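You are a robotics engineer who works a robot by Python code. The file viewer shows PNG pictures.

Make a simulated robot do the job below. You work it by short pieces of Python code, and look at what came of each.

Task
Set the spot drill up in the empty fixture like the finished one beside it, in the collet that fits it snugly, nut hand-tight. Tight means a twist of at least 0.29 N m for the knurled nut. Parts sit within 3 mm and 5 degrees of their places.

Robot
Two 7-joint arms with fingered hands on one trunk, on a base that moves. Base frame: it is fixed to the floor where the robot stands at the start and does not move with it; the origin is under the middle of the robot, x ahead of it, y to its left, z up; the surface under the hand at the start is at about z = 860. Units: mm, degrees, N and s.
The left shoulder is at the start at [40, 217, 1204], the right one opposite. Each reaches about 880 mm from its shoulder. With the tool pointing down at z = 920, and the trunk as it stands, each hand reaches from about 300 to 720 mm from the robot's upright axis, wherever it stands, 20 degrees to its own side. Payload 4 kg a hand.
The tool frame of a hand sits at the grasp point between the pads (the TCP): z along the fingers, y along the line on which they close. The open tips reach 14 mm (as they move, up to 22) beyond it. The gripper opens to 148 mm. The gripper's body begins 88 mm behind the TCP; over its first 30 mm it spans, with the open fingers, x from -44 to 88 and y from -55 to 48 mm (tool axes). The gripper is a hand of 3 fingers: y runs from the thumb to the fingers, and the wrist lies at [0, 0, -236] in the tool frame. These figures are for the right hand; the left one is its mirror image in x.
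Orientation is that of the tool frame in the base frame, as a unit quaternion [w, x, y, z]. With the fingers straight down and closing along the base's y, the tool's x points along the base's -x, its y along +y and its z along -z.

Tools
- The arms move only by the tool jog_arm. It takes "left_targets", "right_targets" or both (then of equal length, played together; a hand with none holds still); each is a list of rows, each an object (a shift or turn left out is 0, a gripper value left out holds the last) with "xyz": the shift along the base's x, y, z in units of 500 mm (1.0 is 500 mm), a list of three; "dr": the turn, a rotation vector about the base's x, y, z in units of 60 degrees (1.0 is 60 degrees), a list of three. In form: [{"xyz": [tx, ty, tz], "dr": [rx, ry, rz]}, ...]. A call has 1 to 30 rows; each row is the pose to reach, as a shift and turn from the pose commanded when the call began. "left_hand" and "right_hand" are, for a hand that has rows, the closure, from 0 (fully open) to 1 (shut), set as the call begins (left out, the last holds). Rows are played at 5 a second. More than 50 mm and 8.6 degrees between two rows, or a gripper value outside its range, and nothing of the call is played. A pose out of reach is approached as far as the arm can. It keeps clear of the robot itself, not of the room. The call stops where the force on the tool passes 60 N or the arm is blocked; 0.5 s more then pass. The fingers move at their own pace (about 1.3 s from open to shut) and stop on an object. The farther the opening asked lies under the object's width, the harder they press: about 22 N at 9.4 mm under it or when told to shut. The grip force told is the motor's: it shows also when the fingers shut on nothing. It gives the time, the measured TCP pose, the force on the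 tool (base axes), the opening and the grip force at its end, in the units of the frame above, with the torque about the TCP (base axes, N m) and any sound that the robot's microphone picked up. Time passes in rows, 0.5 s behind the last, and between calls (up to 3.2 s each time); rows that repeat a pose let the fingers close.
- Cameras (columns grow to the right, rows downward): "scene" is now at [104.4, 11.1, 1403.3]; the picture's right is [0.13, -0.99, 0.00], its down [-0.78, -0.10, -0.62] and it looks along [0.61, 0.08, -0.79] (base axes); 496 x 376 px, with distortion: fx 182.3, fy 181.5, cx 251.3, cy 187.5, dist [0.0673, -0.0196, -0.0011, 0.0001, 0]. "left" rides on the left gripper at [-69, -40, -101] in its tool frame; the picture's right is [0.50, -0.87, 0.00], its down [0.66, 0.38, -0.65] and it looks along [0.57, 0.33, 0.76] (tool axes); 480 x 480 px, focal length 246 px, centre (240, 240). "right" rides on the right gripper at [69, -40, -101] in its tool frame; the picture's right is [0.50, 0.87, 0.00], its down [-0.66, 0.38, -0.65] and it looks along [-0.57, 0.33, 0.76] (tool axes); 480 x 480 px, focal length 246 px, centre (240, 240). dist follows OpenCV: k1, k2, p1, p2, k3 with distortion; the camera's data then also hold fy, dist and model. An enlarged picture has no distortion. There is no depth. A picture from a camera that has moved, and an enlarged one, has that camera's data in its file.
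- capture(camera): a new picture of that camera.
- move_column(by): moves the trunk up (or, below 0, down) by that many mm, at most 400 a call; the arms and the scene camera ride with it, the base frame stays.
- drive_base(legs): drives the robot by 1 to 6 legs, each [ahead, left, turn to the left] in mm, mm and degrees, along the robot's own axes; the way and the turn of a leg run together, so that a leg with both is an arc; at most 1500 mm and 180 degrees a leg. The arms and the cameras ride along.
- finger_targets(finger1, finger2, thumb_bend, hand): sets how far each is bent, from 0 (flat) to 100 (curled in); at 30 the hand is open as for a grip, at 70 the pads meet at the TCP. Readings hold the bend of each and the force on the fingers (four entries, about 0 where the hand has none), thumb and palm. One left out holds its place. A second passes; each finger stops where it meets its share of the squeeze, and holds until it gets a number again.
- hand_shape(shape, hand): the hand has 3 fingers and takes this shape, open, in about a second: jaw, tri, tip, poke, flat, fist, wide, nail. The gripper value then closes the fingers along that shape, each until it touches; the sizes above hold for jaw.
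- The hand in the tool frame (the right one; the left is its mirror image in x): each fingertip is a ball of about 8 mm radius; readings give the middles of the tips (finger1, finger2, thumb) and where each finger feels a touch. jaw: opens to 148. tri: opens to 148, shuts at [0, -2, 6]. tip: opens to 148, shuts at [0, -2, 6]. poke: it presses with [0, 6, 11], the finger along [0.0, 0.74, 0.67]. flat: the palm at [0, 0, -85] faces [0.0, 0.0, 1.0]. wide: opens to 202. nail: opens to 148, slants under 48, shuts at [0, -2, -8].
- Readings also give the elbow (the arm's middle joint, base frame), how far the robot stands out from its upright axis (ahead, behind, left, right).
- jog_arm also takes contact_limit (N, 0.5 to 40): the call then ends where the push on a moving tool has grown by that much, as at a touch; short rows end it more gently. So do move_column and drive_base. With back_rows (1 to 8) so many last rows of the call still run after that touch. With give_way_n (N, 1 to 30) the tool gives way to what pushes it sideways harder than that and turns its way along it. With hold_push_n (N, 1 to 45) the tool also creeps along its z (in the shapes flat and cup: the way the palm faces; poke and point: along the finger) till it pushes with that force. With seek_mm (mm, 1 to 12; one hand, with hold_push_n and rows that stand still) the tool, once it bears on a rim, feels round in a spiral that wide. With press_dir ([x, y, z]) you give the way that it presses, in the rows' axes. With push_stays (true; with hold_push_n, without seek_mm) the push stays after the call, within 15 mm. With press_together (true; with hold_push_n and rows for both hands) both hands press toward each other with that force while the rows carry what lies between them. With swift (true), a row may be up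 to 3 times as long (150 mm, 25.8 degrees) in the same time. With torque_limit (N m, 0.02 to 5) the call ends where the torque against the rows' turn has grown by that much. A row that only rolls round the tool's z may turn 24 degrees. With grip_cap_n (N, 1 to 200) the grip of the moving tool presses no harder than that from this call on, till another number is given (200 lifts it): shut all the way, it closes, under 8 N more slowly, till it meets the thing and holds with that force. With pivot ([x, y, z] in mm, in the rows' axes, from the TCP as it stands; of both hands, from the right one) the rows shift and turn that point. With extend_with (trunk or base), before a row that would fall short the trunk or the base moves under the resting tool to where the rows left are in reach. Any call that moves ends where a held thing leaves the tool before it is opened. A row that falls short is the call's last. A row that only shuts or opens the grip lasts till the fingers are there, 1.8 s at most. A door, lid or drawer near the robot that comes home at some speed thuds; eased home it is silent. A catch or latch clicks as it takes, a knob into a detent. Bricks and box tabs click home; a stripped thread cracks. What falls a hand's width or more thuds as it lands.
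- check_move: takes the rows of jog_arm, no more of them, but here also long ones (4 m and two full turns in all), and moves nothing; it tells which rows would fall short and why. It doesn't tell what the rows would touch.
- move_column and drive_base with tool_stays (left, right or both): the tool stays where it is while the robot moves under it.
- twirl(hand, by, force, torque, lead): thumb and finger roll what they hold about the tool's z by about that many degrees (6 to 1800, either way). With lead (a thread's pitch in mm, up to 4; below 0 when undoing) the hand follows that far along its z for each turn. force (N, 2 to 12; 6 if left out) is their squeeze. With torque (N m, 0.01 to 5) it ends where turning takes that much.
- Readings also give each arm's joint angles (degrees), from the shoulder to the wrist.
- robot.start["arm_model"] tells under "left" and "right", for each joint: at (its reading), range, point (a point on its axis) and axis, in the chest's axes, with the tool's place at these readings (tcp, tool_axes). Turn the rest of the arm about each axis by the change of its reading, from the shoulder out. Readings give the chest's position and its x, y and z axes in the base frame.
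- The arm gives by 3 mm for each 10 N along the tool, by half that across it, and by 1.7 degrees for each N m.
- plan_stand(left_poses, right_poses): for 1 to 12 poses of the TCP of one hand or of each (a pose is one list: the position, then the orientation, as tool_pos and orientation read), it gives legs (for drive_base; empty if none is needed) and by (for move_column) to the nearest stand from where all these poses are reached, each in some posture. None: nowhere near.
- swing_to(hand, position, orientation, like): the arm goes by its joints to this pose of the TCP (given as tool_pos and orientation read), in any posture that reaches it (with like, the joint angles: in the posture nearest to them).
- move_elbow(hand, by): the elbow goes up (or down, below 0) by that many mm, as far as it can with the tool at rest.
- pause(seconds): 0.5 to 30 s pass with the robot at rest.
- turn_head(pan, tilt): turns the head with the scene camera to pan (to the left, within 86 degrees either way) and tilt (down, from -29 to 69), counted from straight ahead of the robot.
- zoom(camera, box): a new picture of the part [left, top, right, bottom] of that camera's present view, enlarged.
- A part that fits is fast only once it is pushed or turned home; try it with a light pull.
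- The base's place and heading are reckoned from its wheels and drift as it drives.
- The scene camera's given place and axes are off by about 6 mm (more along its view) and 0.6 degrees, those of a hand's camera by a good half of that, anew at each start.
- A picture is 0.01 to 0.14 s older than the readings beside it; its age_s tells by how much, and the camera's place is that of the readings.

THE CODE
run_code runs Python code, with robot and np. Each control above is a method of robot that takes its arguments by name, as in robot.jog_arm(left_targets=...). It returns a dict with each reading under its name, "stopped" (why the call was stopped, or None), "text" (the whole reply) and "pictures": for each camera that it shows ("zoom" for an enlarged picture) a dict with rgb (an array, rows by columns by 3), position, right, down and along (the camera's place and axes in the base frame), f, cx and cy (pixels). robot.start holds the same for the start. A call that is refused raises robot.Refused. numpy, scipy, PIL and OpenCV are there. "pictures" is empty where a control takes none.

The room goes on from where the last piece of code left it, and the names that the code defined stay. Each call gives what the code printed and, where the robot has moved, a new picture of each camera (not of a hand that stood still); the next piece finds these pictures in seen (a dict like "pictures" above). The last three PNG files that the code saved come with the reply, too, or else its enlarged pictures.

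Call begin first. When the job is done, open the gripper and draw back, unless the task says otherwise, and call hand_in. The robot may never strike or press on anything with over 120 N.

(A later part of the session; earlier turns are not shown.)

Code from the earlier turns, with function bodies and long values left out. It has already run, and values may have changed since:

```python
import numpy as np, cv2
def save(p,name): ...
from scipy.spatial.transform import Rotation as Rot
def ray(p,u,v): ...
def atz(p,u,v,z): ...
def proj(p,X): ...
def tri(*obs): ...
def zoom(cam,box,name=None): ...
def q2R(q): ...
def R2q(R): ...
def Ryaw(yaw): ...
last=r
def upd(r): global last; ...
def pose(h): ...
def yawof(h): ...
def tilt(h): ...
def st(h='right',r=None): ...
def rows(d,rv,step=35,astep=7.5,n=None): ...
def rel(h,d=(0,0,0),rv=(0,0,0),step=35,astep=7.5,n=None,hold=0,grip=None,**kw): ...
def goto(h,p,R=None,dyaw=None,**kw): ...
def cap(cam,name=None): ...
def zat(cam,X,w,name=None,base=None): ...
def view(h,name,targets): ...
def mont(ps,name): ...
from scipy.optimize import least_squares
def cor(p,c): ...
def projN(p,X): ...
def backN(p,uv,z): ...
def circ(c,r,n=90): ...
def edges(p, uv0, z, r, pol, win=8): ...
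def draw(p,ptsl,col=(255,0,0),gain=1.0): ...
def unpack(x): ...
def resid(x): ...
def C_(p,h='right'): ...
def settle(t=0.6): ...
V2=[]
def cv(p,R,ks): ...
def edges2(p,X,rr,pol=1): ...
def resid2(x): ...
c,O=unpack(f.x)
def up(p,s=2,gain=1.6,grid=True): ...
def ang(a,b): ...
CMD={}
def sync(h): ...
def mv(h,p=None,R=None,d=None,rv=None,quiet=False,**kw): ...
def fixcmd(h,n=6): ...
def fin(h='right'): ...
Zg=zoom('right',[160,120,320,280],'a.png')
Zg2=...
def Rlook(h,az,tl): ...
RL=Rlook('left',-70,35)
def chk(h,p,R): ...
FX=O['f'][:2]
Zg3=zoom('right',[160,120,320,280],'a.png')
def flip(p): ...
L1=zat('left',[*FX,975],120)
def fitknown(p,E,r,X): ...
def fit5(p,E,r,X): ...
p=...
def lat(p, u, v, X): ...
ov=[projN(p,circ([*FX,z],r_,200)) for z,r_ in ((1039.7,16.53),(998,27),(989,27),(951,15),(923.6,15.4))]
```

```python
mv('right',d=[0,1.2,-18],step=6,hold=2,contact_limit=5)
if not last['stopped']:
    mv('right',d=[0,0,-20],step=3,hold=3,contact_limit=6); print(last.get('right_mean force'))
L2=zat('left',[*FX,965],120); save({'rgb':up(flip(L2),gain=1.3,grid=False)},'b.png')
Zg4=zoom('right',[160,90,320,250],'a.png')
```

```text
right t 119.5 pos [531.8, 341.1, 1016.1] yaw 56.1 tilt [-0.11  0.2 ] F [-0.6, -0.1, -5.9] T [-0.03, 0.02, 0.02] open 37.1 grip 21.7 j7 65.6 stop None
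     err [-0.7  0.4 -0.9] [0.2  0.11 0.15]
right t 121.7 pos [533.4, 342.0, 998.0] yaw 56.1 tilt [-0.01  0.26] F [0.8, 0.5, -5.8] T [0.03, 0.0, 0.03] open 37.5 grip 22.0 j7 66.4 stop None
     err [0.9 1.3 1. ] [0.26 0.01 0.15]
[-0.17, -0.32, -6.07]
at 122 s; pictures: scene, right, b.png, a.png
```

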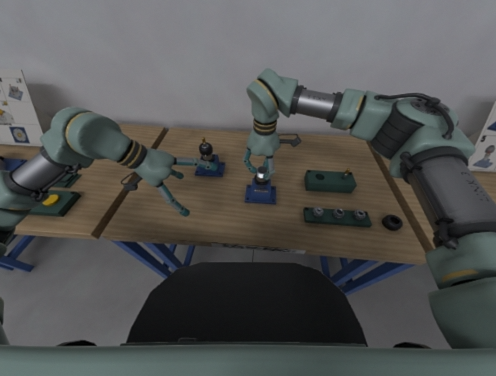

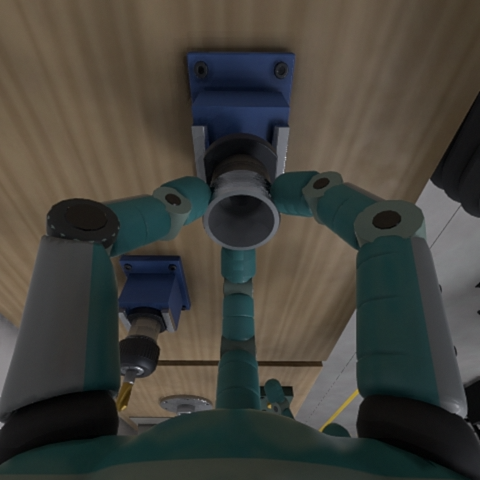

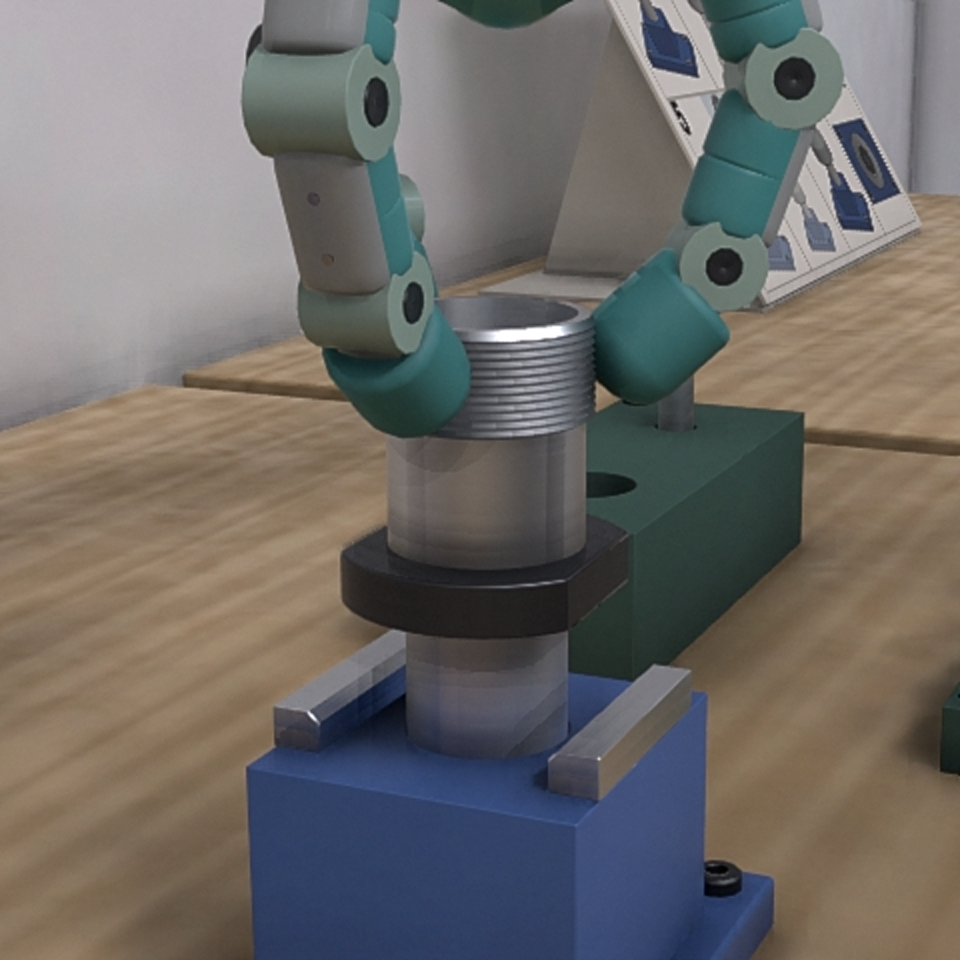

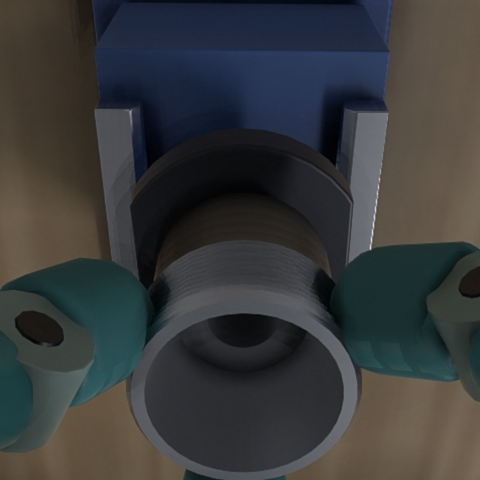

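```python
mv('right',d=[0,0,-22],step=3,hold=2,contact_limit=7); print(last.get('right_mean force'))
if not last['stopped']:
    mv('right',d=[0,0,-9],step=0.8,hold=2,contact_limit=8); print(last.get('right_mean force'))
L2=zat('left',[*FX,955],120); save({'rgb':up(flip(L2),gain=1.3,grid=False)},'b.png')
Zg4=zoom('right',[160,90,320,250],'a.png')
```

```text
right t 123.9 pos [533.2, 340.8, 976.8] yaw 56.1 tilt [-0.05  0.1 ] F [2.4, -1.7, -2.8] T [0.01, -0.02, 0.0] open 37.5 grip 21.8 j7 67.4 stop None
     err [0.7 0.1 1.8] [0.1  0.05 0.15]
[2.28, -0.67, -3.42]
right t 126.9 pos [534.3, 340.1, 971.5] yaw 56.1 tilt [-0.11  0.2 ] F [0.7, -0.2, -4.0] T [0.01, 0.0, 0.0] open 37.0 grip 22.5 j7 67.4 stop stopped in row 13 (right hand): the force on the tool changed by as much as was asked; the commanded pose now lies on the row's line, as far along as the tool got
     err [ 1.8 -0.6  5.5] [0.2  0.11 0.2 ]
None
at 127 s; pictures: scene, right, b.png, a.png
```

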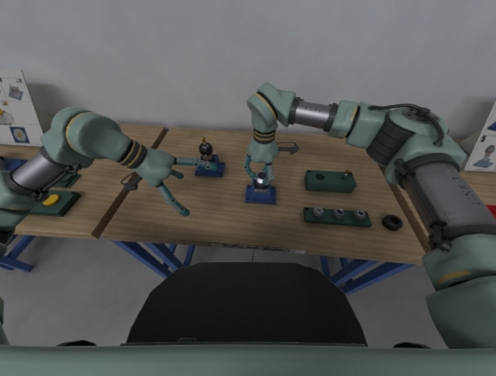

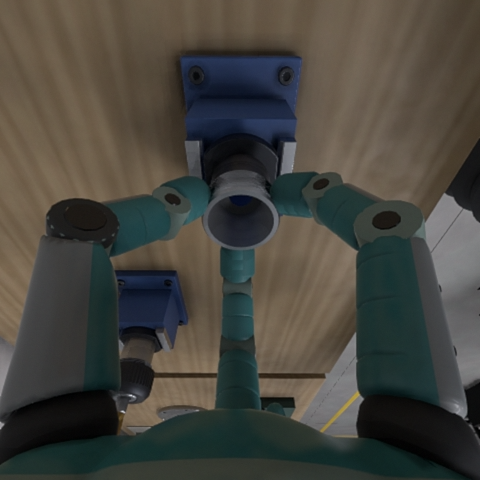

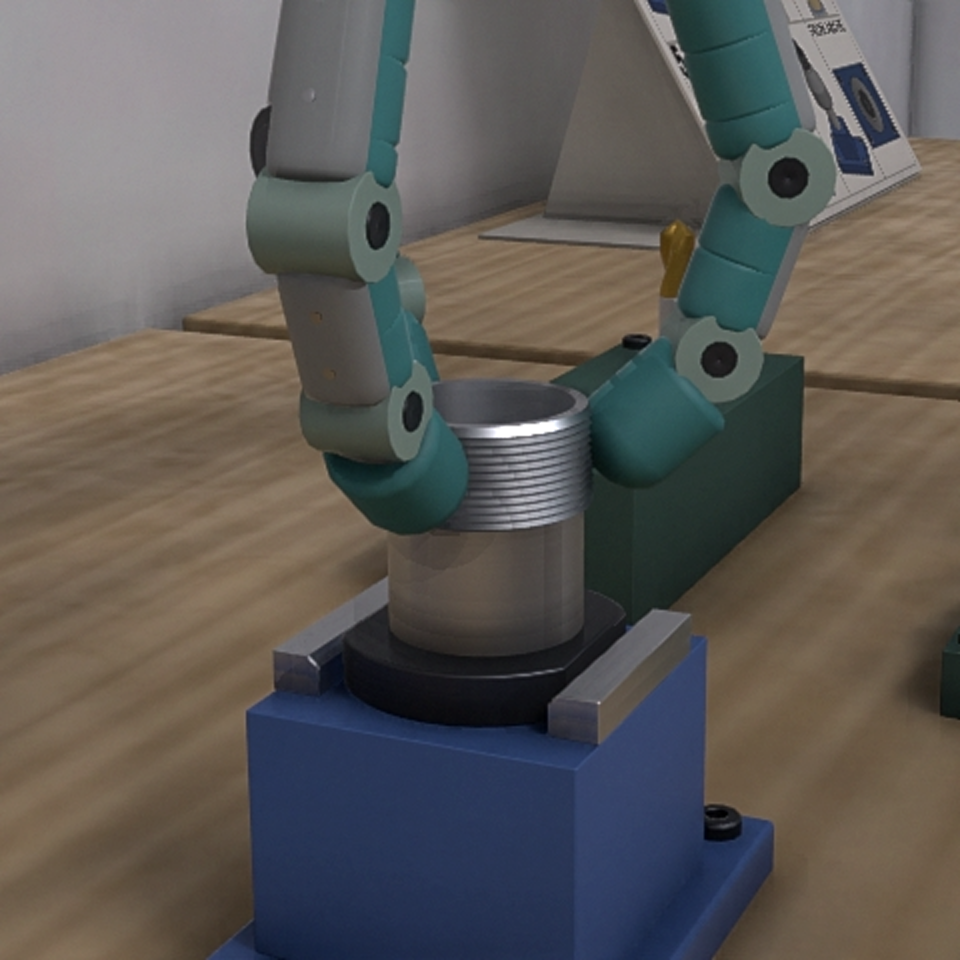

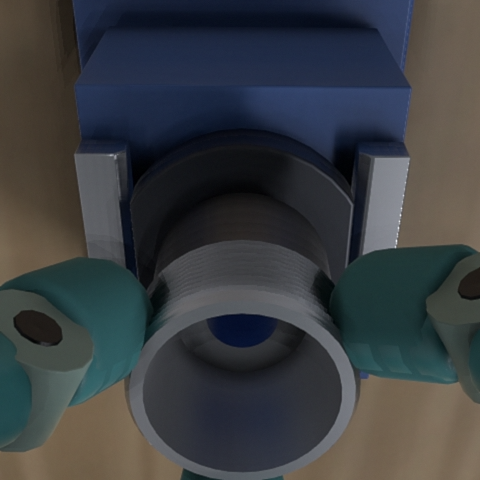

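```python
CMD['right'][0][2]=970.8
mv('right',d=[0,0,0],grip=0.5,hold=4); fin()
mv('right',d=[0,0,50],step=15,hold=2)
def measure(X,r_,w,name=None,pol=1,h='right'):
    Z=zat(h,X,w); p=C_(Z,h); E,c_,rr,b=edges2(p,np.array(X,float),r_,pol)
    print('edge',len(E),np.round(b,2),'at z',c_.round(2),round(rr,2),'known r',fitknown(p,E,r_,X).round(2))
    if name: save({'rgb':up(draw(Z,[E],gain=1.4),gain=1,grid=False)},name)
    return Z,E
Zh,E=measure([*FX,974.3],16.53,110,'a.png')
L3=zat('left',[*FX,955],120); save({'rgb':up(flip(L3),gain=1.3,grid=False)},'b.png')
```

```text
right t 129.1 pos [533.9, 340.3, 971.1] yaw 56.1 tilt [-0.11  0.2 ] F [-0.6, 0.2, -0.8] T [0.03, 0.0, 0.0] open 73.9 grip 0.1 j7 67.5 stop None
     err [ 1.4 -0.4  0.3] [0.2  0.11 0.2 ]
   tips [[37.9, 22.4, 6.3], [-39.5, 21.8, 6.4], [0.1, -45.4, 4.8]] ff [0.0, 0.0, 0.1, 0.0, 0.0, 0.0]
right t 130.4 pos [533.5, 339.7, 1021.6] yaw 56.1 tilt [0.05 0.16] F [0.7, -0.1, 0.5] T [-0.03, 0.0, 0.01] open 73.9 grip 0.0 j7 65.1 stop None
     err [ 1.  -1.   0.8] [ 0.16 -0.05  0.2 ]
edge 90 [ 0.99  8.   10.  ] at z [531.95 341.23 974.3 ] 16.69 known r [531.91 340.49 975.73]
at 130 s; pictures: scene, right, a.png, b.png
```

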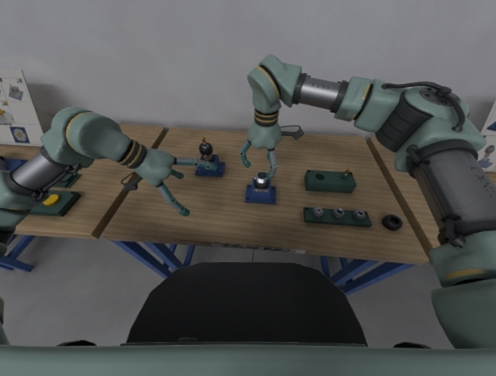

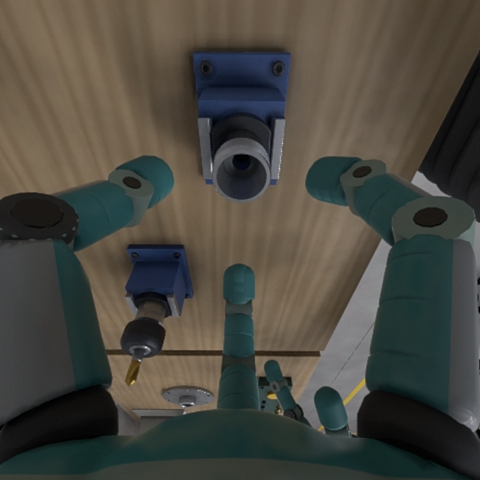

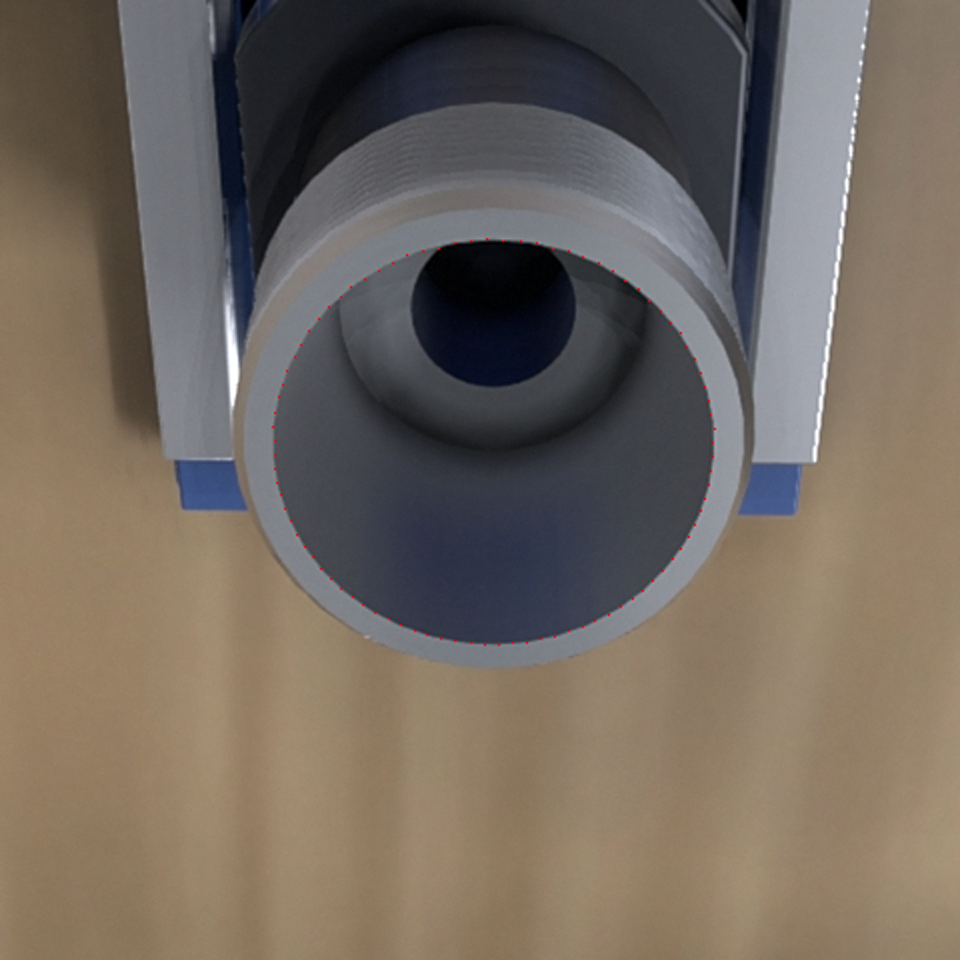

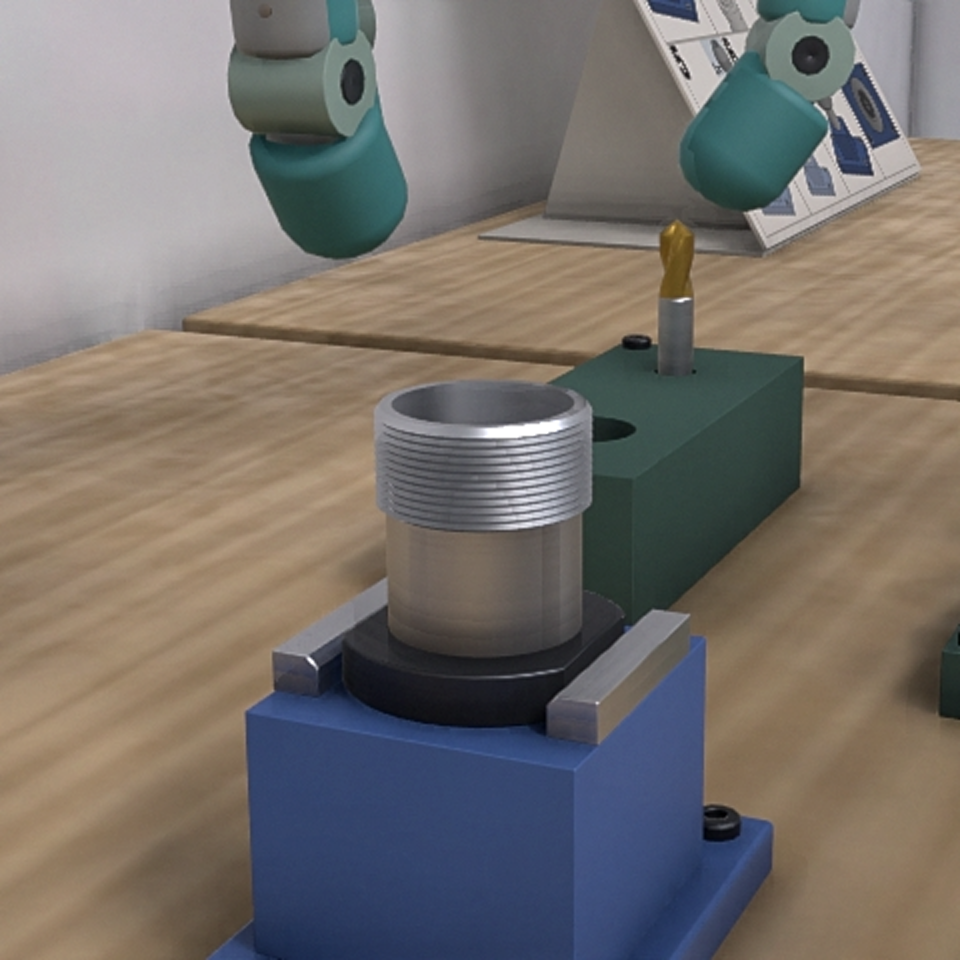

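```python
CX=O['c3'][:2]
p=C_(V2[0]['c3']); q=C_(V2[1]['c3'])
Lc=zat('left',[*CX,900],80)
ims=[]
for Z in (V2[1]['c3'],V2[9]['c3']):
    p=C_(Z); ov=[projN(p,circ([*CX,z],r_,120)) for z,r_ in ((908.4,12.5),(903,16.5),(895,16.5),(880,15))]
    ims.append(cv2.resize(draw(Z,ov,gain=1.6)[60:380,80:400],None,fx=3,fy=3,interpolation=cv2.INTER_CUBIC))
mont(ims,'a.png'); save({'rgb':up(flip(Lc),gain=1.5,grid=False)},'b.png')
```

```text
at 130 s; pictures: a.png, b.png
```

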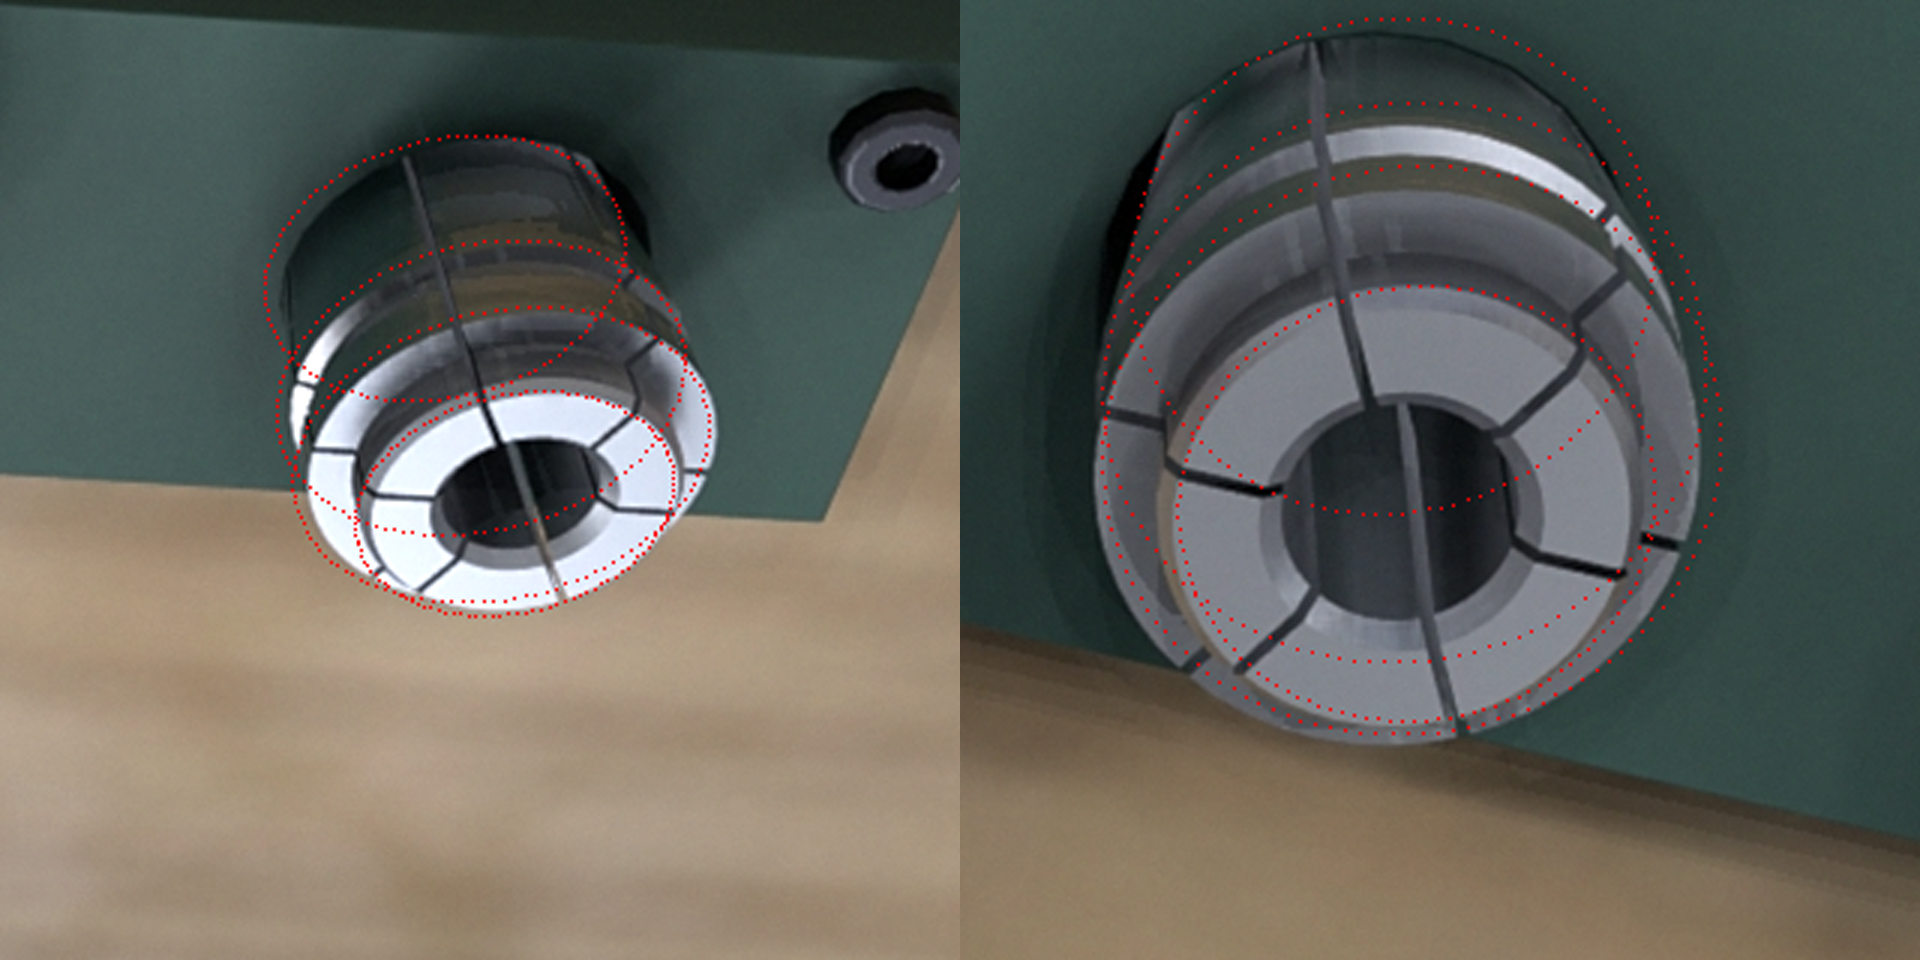

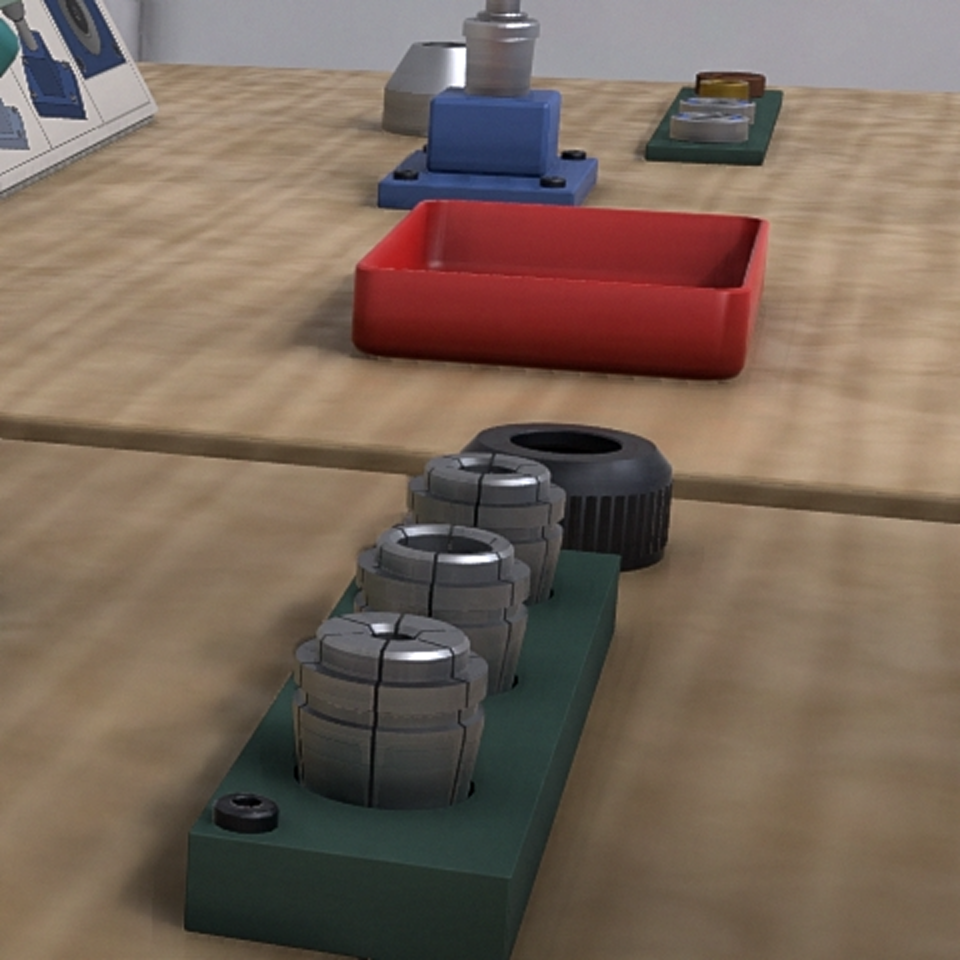

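```python
mv('right',[500,200,1040],Ryaw(86),grip=0.58)
mv('right',[*CX,1020],Ryaw(116))
mv('right',[*CX,945],step=20,hold=3)
Zc,E=measure([*CX,907.4],6.4,80,'a.png')
```

```text
right t 132.0 pos [500.9, 200.0, 1040.1] yaw 86.2 tilt [0.01 0.32] F [0.1, -0.8, -0.3] T [0.05, 0.04, 0.0] open 60.6 grip 0.0 j7 31.2 stop None
     err [0.9 0.  0.1] [ 0.32 -0.01  0.19]
right t 134.4 pos [427.8, 20.0, 1021.0] yaw 116.1 tilt [-0.61  0.11] F [0.8, 0.0, 0.4] T [-0.04, 0.0, 0.0] open 60.6 grip 0.1 j7 -14.8 stop None
     err [-1.2 -0.4  1. ] [0.11 0.61 0.15]
right t 135.9 pos [428.0, 21.4, 945.5] yaw 116.1 tilt [-0.61  0.11] F [-0.5, 0.3, 0.1] T [-0.01, -0.04, 0.01] open 60.6 grip 0.0 j7 -8.7 stop None
     err [-1.   1.   0.5] [0.11 0.61 0.09]
edge 80 [ 0.9 -4.  -8. ] at z [429.68  20.23 907.4 ] 6.55 known r [431.15  19.27 910.63]
at 136 s; pictures: scene, right, a.png
```

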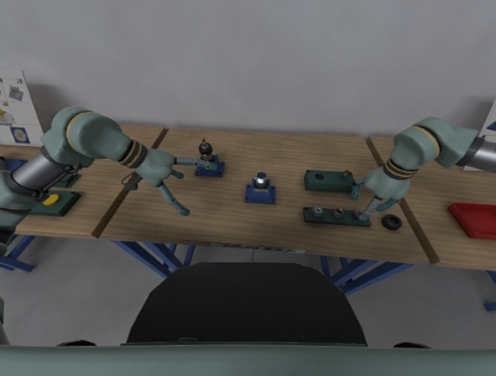

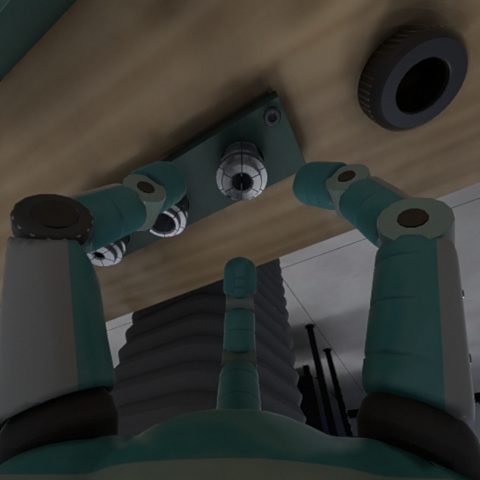

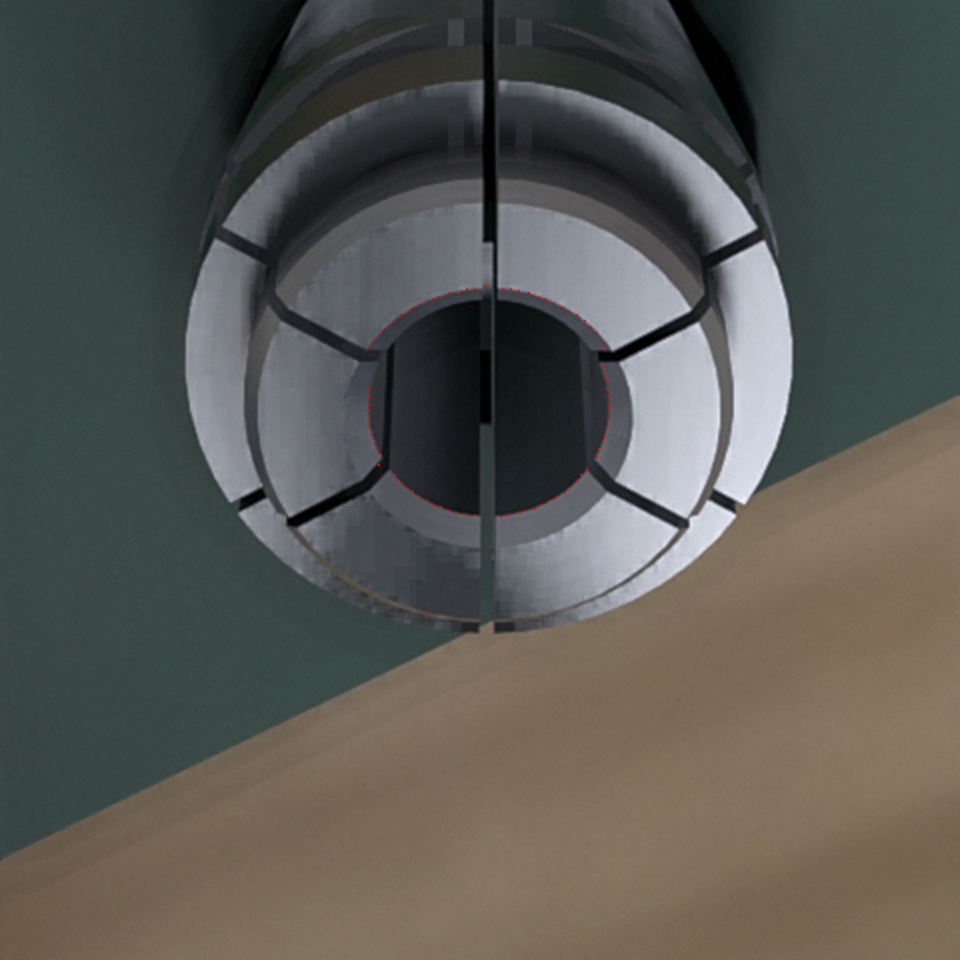

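```python
mv('right',[CX[0]+1.0,CX[1]-0.5,905.3],rv=[-0.1,-0.5,0],step=10,hold=2,contact_limit=5)
mv('right',d=[0,0,0],grip=1.0,hold=8,grip_cap_n=14); fin(); print(last.get('right_touch'),last.get('right_mean force'))
Zc1=zoom('right',[170,140,310,280],'a.png')
Lc=zat('left',[*CX,905],80); save({'rgb':up(flip(Lc),gain=1.5,grid=False)},'b.png')
```

```text
right t 138.1 pos [430.0, 19.7, 904.4] yaw 116.1 tilt [0.38 0.17] F [0.5, 0.7, -0.8] T [0.03, -0.01, 0.0] open 60.6 grip 0.3 j7 -6.0 stop None
     err [ 0.  -0.2 -0.9] [0.27 0.12 0.09]
right t 141.7 pos [430.2, 19.6, 904.1] yaw 116.0 tilt [0.47 0.11] F [0.2, -0.9, -0.3] T [-0.03, -0.02, -0.01] open 27.6 grip 14.1 j7 -5.9 stop None
     err [ 0.2 -0.3 -1.2] [ 0.21  0.03 -0.01]
   tips [[18.6, 10.0, 6.0], [-18.9, 11.4, 5.0], [-0.2, -19.6, 4.9]] ff [13.0, 11.3, 0.0, 0.0, 11.9, 0.1]
[[13.8, 9.0, 6.0], [-14.7, 9.2, 5.5], [-1.3, -15.1, 5.1]] [0.37, -0.22, 0.08]
at 142 s; pictures: scene, right, a.png, b.png
```

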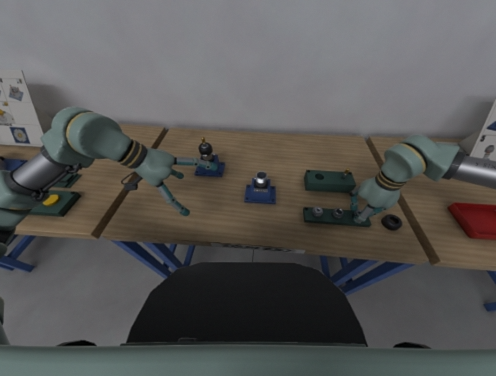

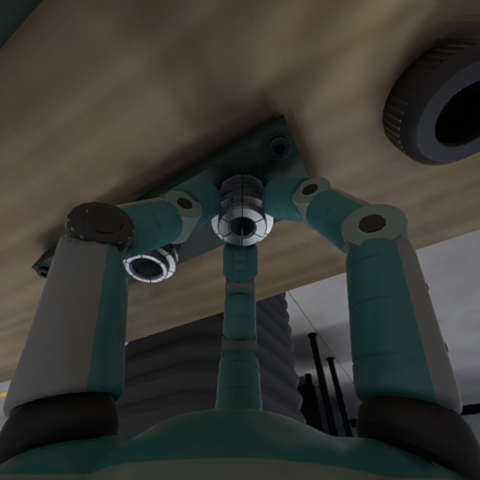

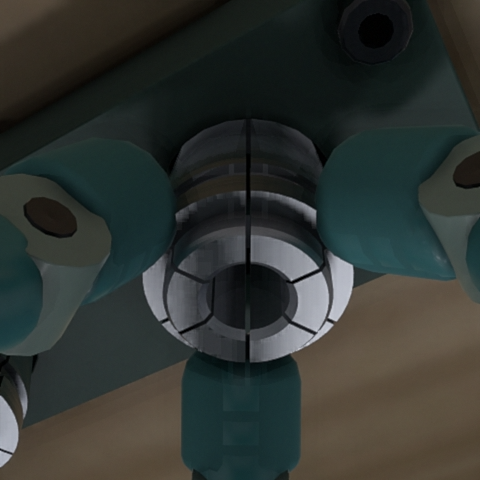

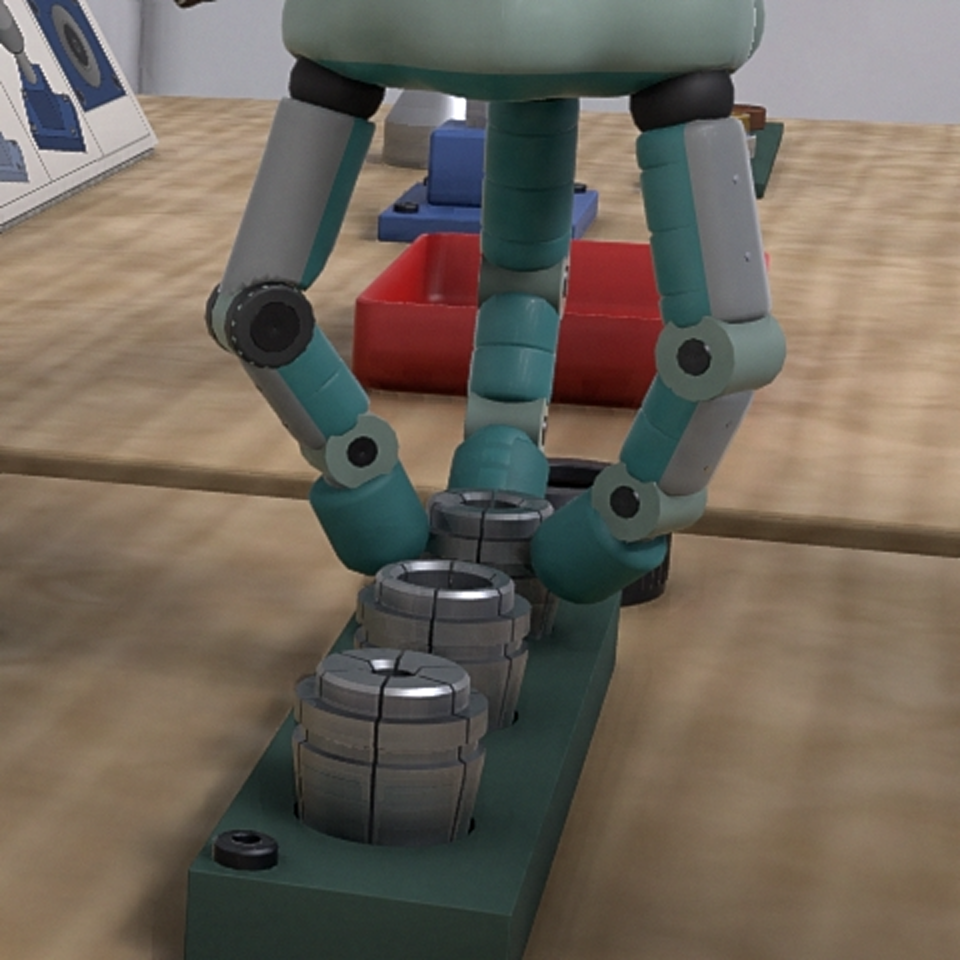

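```python
mv('right',d=[0,0,24],step=4,hold=2,contact_limit=10); print(last.get('right_mean force'))
assert not last['stopped']
mv('right',d=[0,0,110],step=20)
HT=np.array([532.6,340.3])
mv('right',[*HT,1040],Ryaw(56),step=25,astep=6,hold=1)
mv('right',[*HT,1022],step=8,hold=3,contact_limit=4); fin()
Zc2=zoom('right',[170,140,310,280],'a.png')
L4=zat('left',[*FX,985],100); save({'rgb':up(L4,gain=1.3)},'b.png')
Zs=zat('scene',[*FX,990],60,'c.png')
```

```text
right t 143.5 pos [430.9, 21.2, 928.2] yaw 116.1 tilt [0.38 0.17] F [-0.5, 0.2, -1.0] T [-0.02, 0.04, -0.02] open 27.7 grip 14.4 j7 -7.6 stop None
     err [ 0.9  1.3 -1.1] [0.27 0.12 0.09]
[0.06, 0.33, -1.27]
right t 145.2 pos [429.7, 21.4, 1037.9] yaw 116.1 tilt [0.38 0.17] F [-0.1, -0.5, -1.3] T [-0.01, 0.03, -0.01] open 27.3 grip 13.8 j7 -16.3 stop None
     err [-0.3  1.5 -1.4] [0.27 0.12 0.09]
right t 149.5 pos [533.3, 340.6, 1039.2] yaw 56.1 tilt [0.2  0.36] F [0.3, -0.2, -2.0] T [0.02, 0.0, 0.0] open 27.3 grip 14.9 j7 64.5 stop None
     err [ 0.7  0.3 -0.8] [ 0.36 -0.2   0.05]
right t 151.0 pos [532.3, 341.8, 1021.7] yaw 56.1 tilt [0.2  0.36] F [-0.7, 0.6, -1.5] T [0.01, 0.0, -0.02] open 27.3 grip 13.4 j7 65.6 stop None
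     err [-0.3  1.5 -0.3] [ 0.36 -0.2   0.05]
   tips [[18.6, 10.0, 6.0], [-18.2, 12.2, 4.8], [-0.1, -19.1, 4.6]] ff [13.8, 13.5, 0.1, 0.1, 11.3, 0.0]
at 151 s; pictures: scene, right, a.png, b.png, c.png
```

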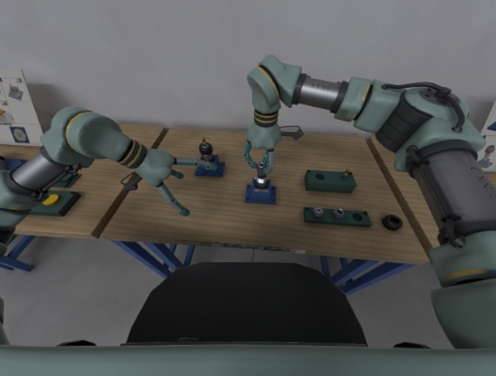

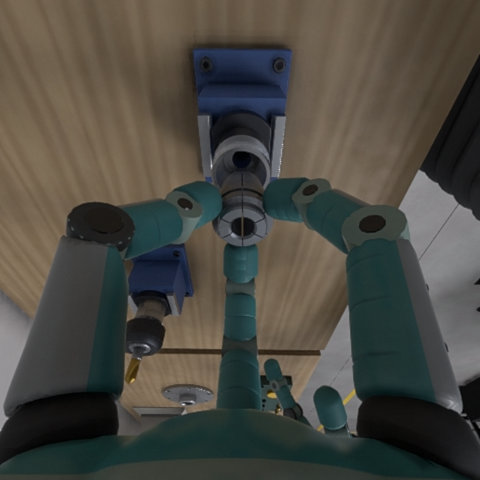

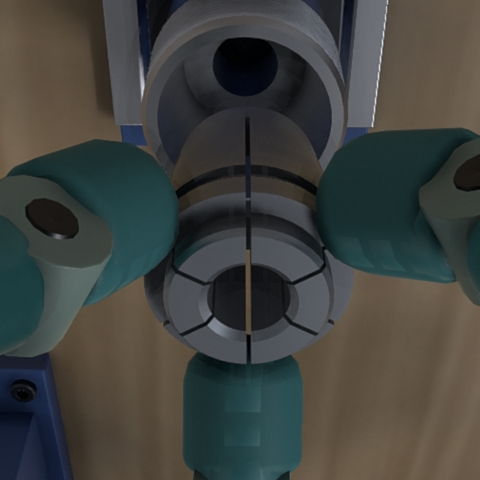

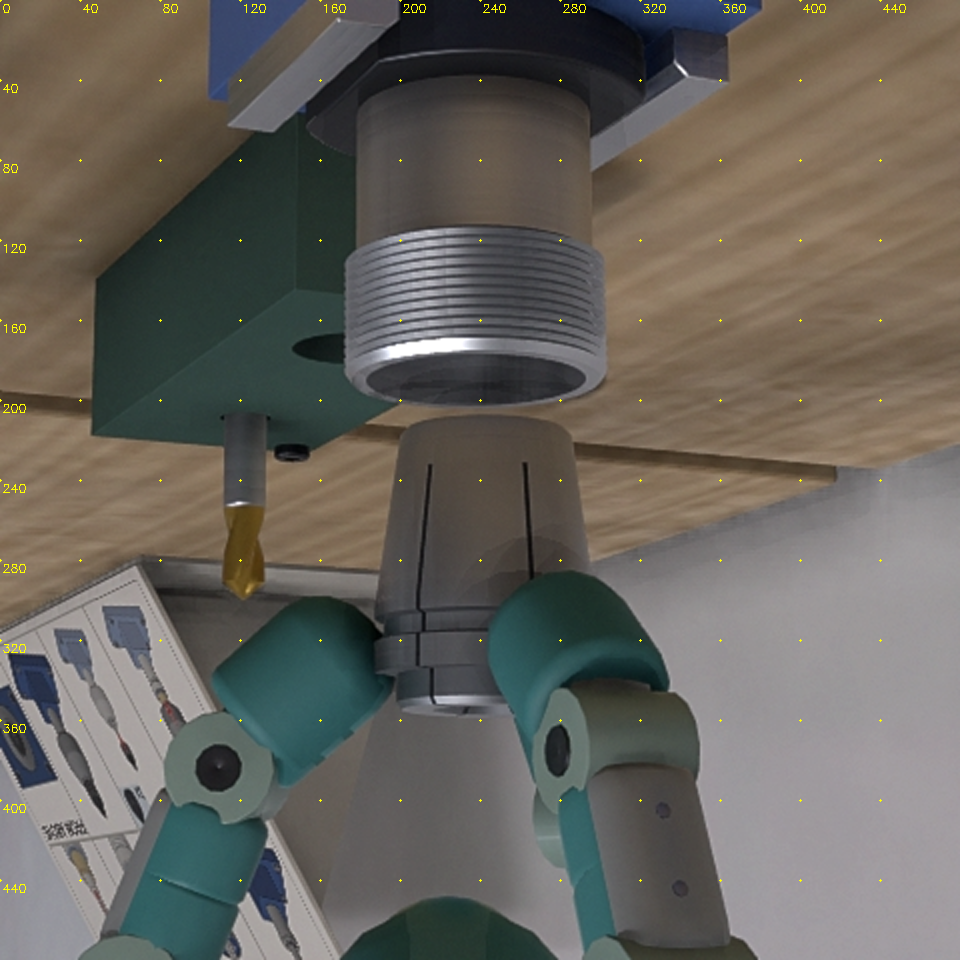

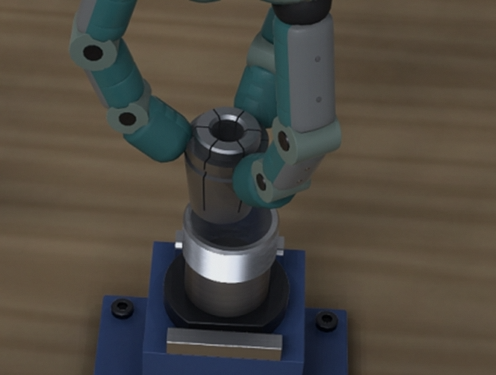

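```python
def axis_off(views):
    # views: (pic, ref uv, ref z, obj uv, obj z) -> xy offset of obj from the fixture axis
    A=[];b=[]
    for p,ruv,rz,ouv,oz in views:
        o=np.array(p['position']); 
        def perp(uv):
            _,d=ray(p,*uv); h=np.array([*HT])-o[:2]; n=np.array([-h[1],h[0]])/np.linalg.norm(h)
            return (d[:2]@n)/np.linalg.norm(d[:2])*np.linalg.norm(h),n
        a,n=perp(ruv); c,_=perp(ouv); A.append(n); b.append(c-a); print('   n',n.round(2),'ref %.2f'%a,'off %.2f'%(c-a))
    A=np.array(A);b=np.array(b)
    if len(b)>1: print('  xy',np.linalg.lstsq(A,b,rcond=None)[0].round(2))
axis_off([(L4,(238,187),975,(242.5,326),1016),(C_(Zc2),(243.5,108),975,(248,297),1024),(Zs,(230,232),975,(227,131),1024)])
axis_off([(L4,(238,187),975,(243.5,218),985)])
```

```text
n [0.93 0.36] ref -0.97 off 1.25
   n [-1.    0.07] ref -0.45 off 1.06
   n [0.09 1.  ] ref 4.07 off 3.70
  xy [-0.49  3.89]
   n [0.93 0.36] ref -0.97 off 1.62
at 151 s; pictures: none, as the robot has not moved
```

```python
mv('right',d=[0.3,-3.6,-6],n=3,hold=1)
mv('right',d=[0,0,-26],step=4,hold=2,contact_limit=4); print(last.get('right_mean force'))
if not last['stopped']:
    mv('right',d=[0,0,-10],step=0.7,hold=2,contact_limit=4); print(last.get('right_mean force'))
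fin(); print(last.get('right_touch'))
Zc3=zoom('right',[170,140,310,280],'a.png')
L5=zat('left',[*FX,975],100); save({'rgb':up(flip(L5),gain=1.3,grid=False)},'b.png')
```

```text
right t 152.0 pos [533.7, 338.3, 1014.6] yaw 56.1 tilt [0.2  0.36] F [0.4, 0.7, -1.0] T [-0.01, 0.0, 0.01] open 27.3 grip 13.8 j7 65.8 stop None
     err [ 0.8  1.6 -1.4] [ 0.36 -0.2   0.05]
right t 153.9 pos [533.8, 336.6, 989.1] yaw 56.1 tilt [0.2  0.36] F [0.5, 0.1, -2.3] T [-0.02, 0.01, 0.0] open 26.9 grip 14.3 j7 67.1 stop None
     err [ 0.9 -0.1 -0.9] [ 0.36 -0.2   0.05]
[0.05, -0.42, -1.32]
right t 156.4 pos [534.3, 336.7, 987.9] yaw 56.1 tilt [0.25 0.26] F [0.1, -1.2, -0.2] T [-0.01, -0.01, -0.02] open 27.2 grip 14.4 j7 67.0 stop stopped in row 10 (right hand): the force on the tool changed by as much as was asked; the commanded pose now lies on the row's line, as far along as the tool got
     err [1.4 0.  7.9] [ 0.26 -0.25  0.05]
None
   tips [[18.4, 11.2, 6.6], [-19.2, 10.9, 5.5], [0.1, -19.9, 4.8]] ff [14.6, 13.9, 0.0, 0.0, 11.3, 0.1]
[[13.3, 8.0, 5.6], [-13.3, 9.7, 5.6], [-1.8, -14.5, 4.8]]
at 156 s; pictures: scene, right, a.png, b.png
```

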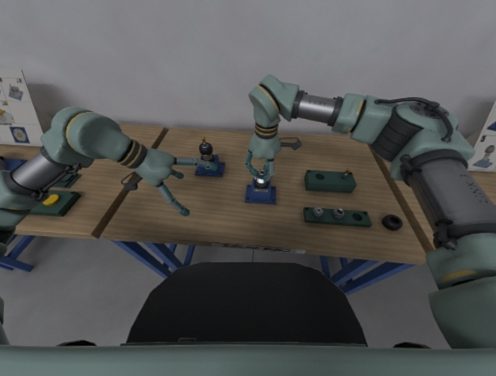

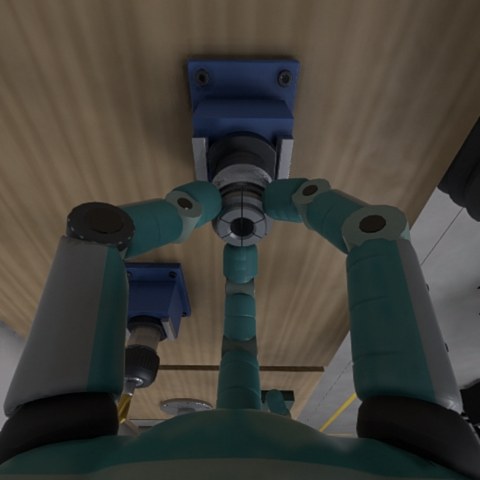

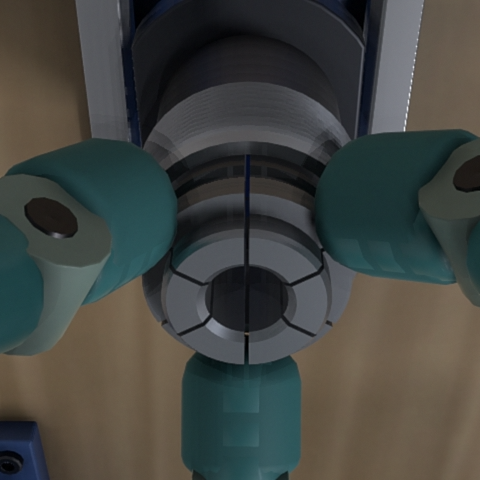

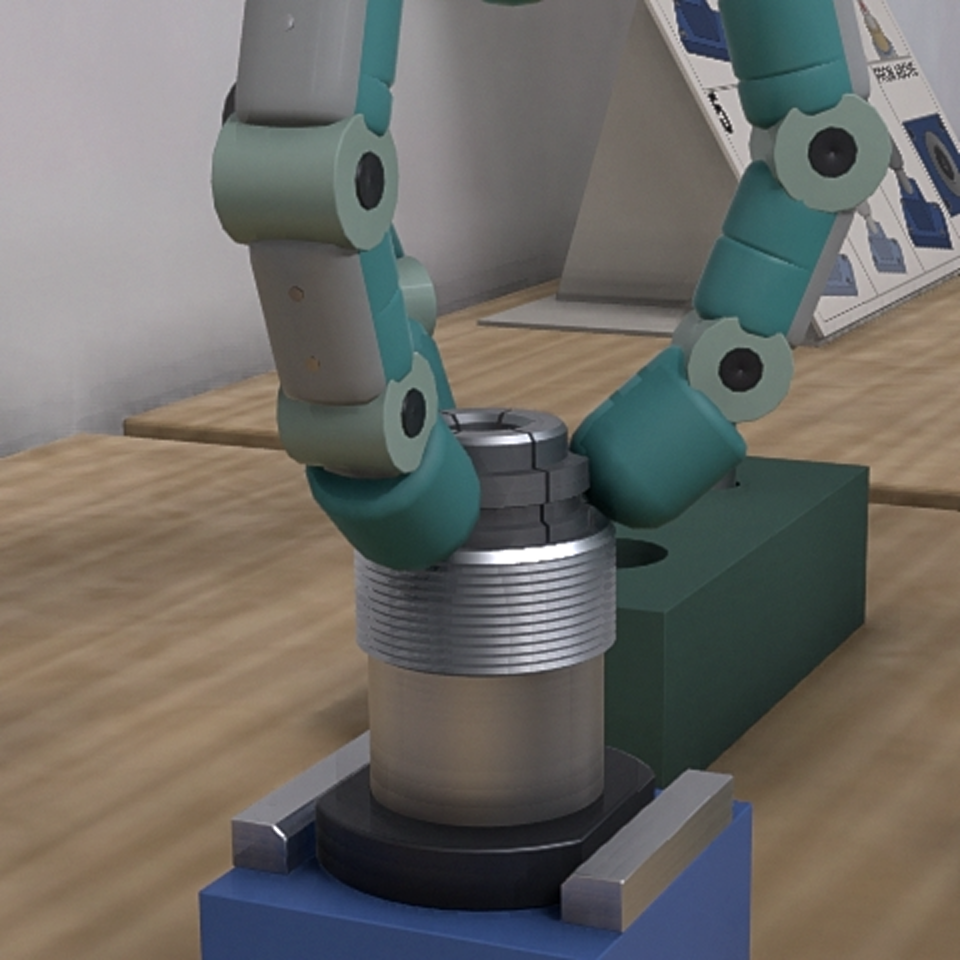

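```python
CMD['right'][0][2]=988.6
mv('right',d=[0,0,0],grip=0.6,hold=4)
mv('right',[*HT,1035],step=15,hold=2)
Zc,E=measure([*HT,990],6.4,90,'a.png')
L6=zat('left',[*FX,975],100); save({'rgb':up(flip(L6),gain=1.3,grid=False)},'b.png')
Lf=zat('right',[668,553,985],90,'c.png')
```

```text
right t 158.6 pos [534.7, 336.6, 985.8] yaw 56.1 tilt [0.15 0.21] F [-0.7, -0.4, 0.0] T [-0.02, 0.0, -0.03] open 58.9 grip 0.0 j7 67.1 stop None
     err [ 1.8 -0.1 -2.8] [ 0.21 -0.15  0.05]
right t 160.1 pos [533.8, 340.8, 1032.4] yaw 56.1 tilt [0.15 0.21] F [-0.6, -0.6, 0.0] T [0.0, 0.0, 0.0] open 58.9 grip 0.0 j7 65.0 stop None
     err [ 1.2  0.5 -2.6] [ 0.21 -0.15  0.05]
edge 84 [ 0.93 -2.    0.  ] at z [532.81 340.57 990.  ] 6.58 known r [532.67 338.57 993.85]
at 160 s; pictures: scene, right, a.png, b.png, c.png
```

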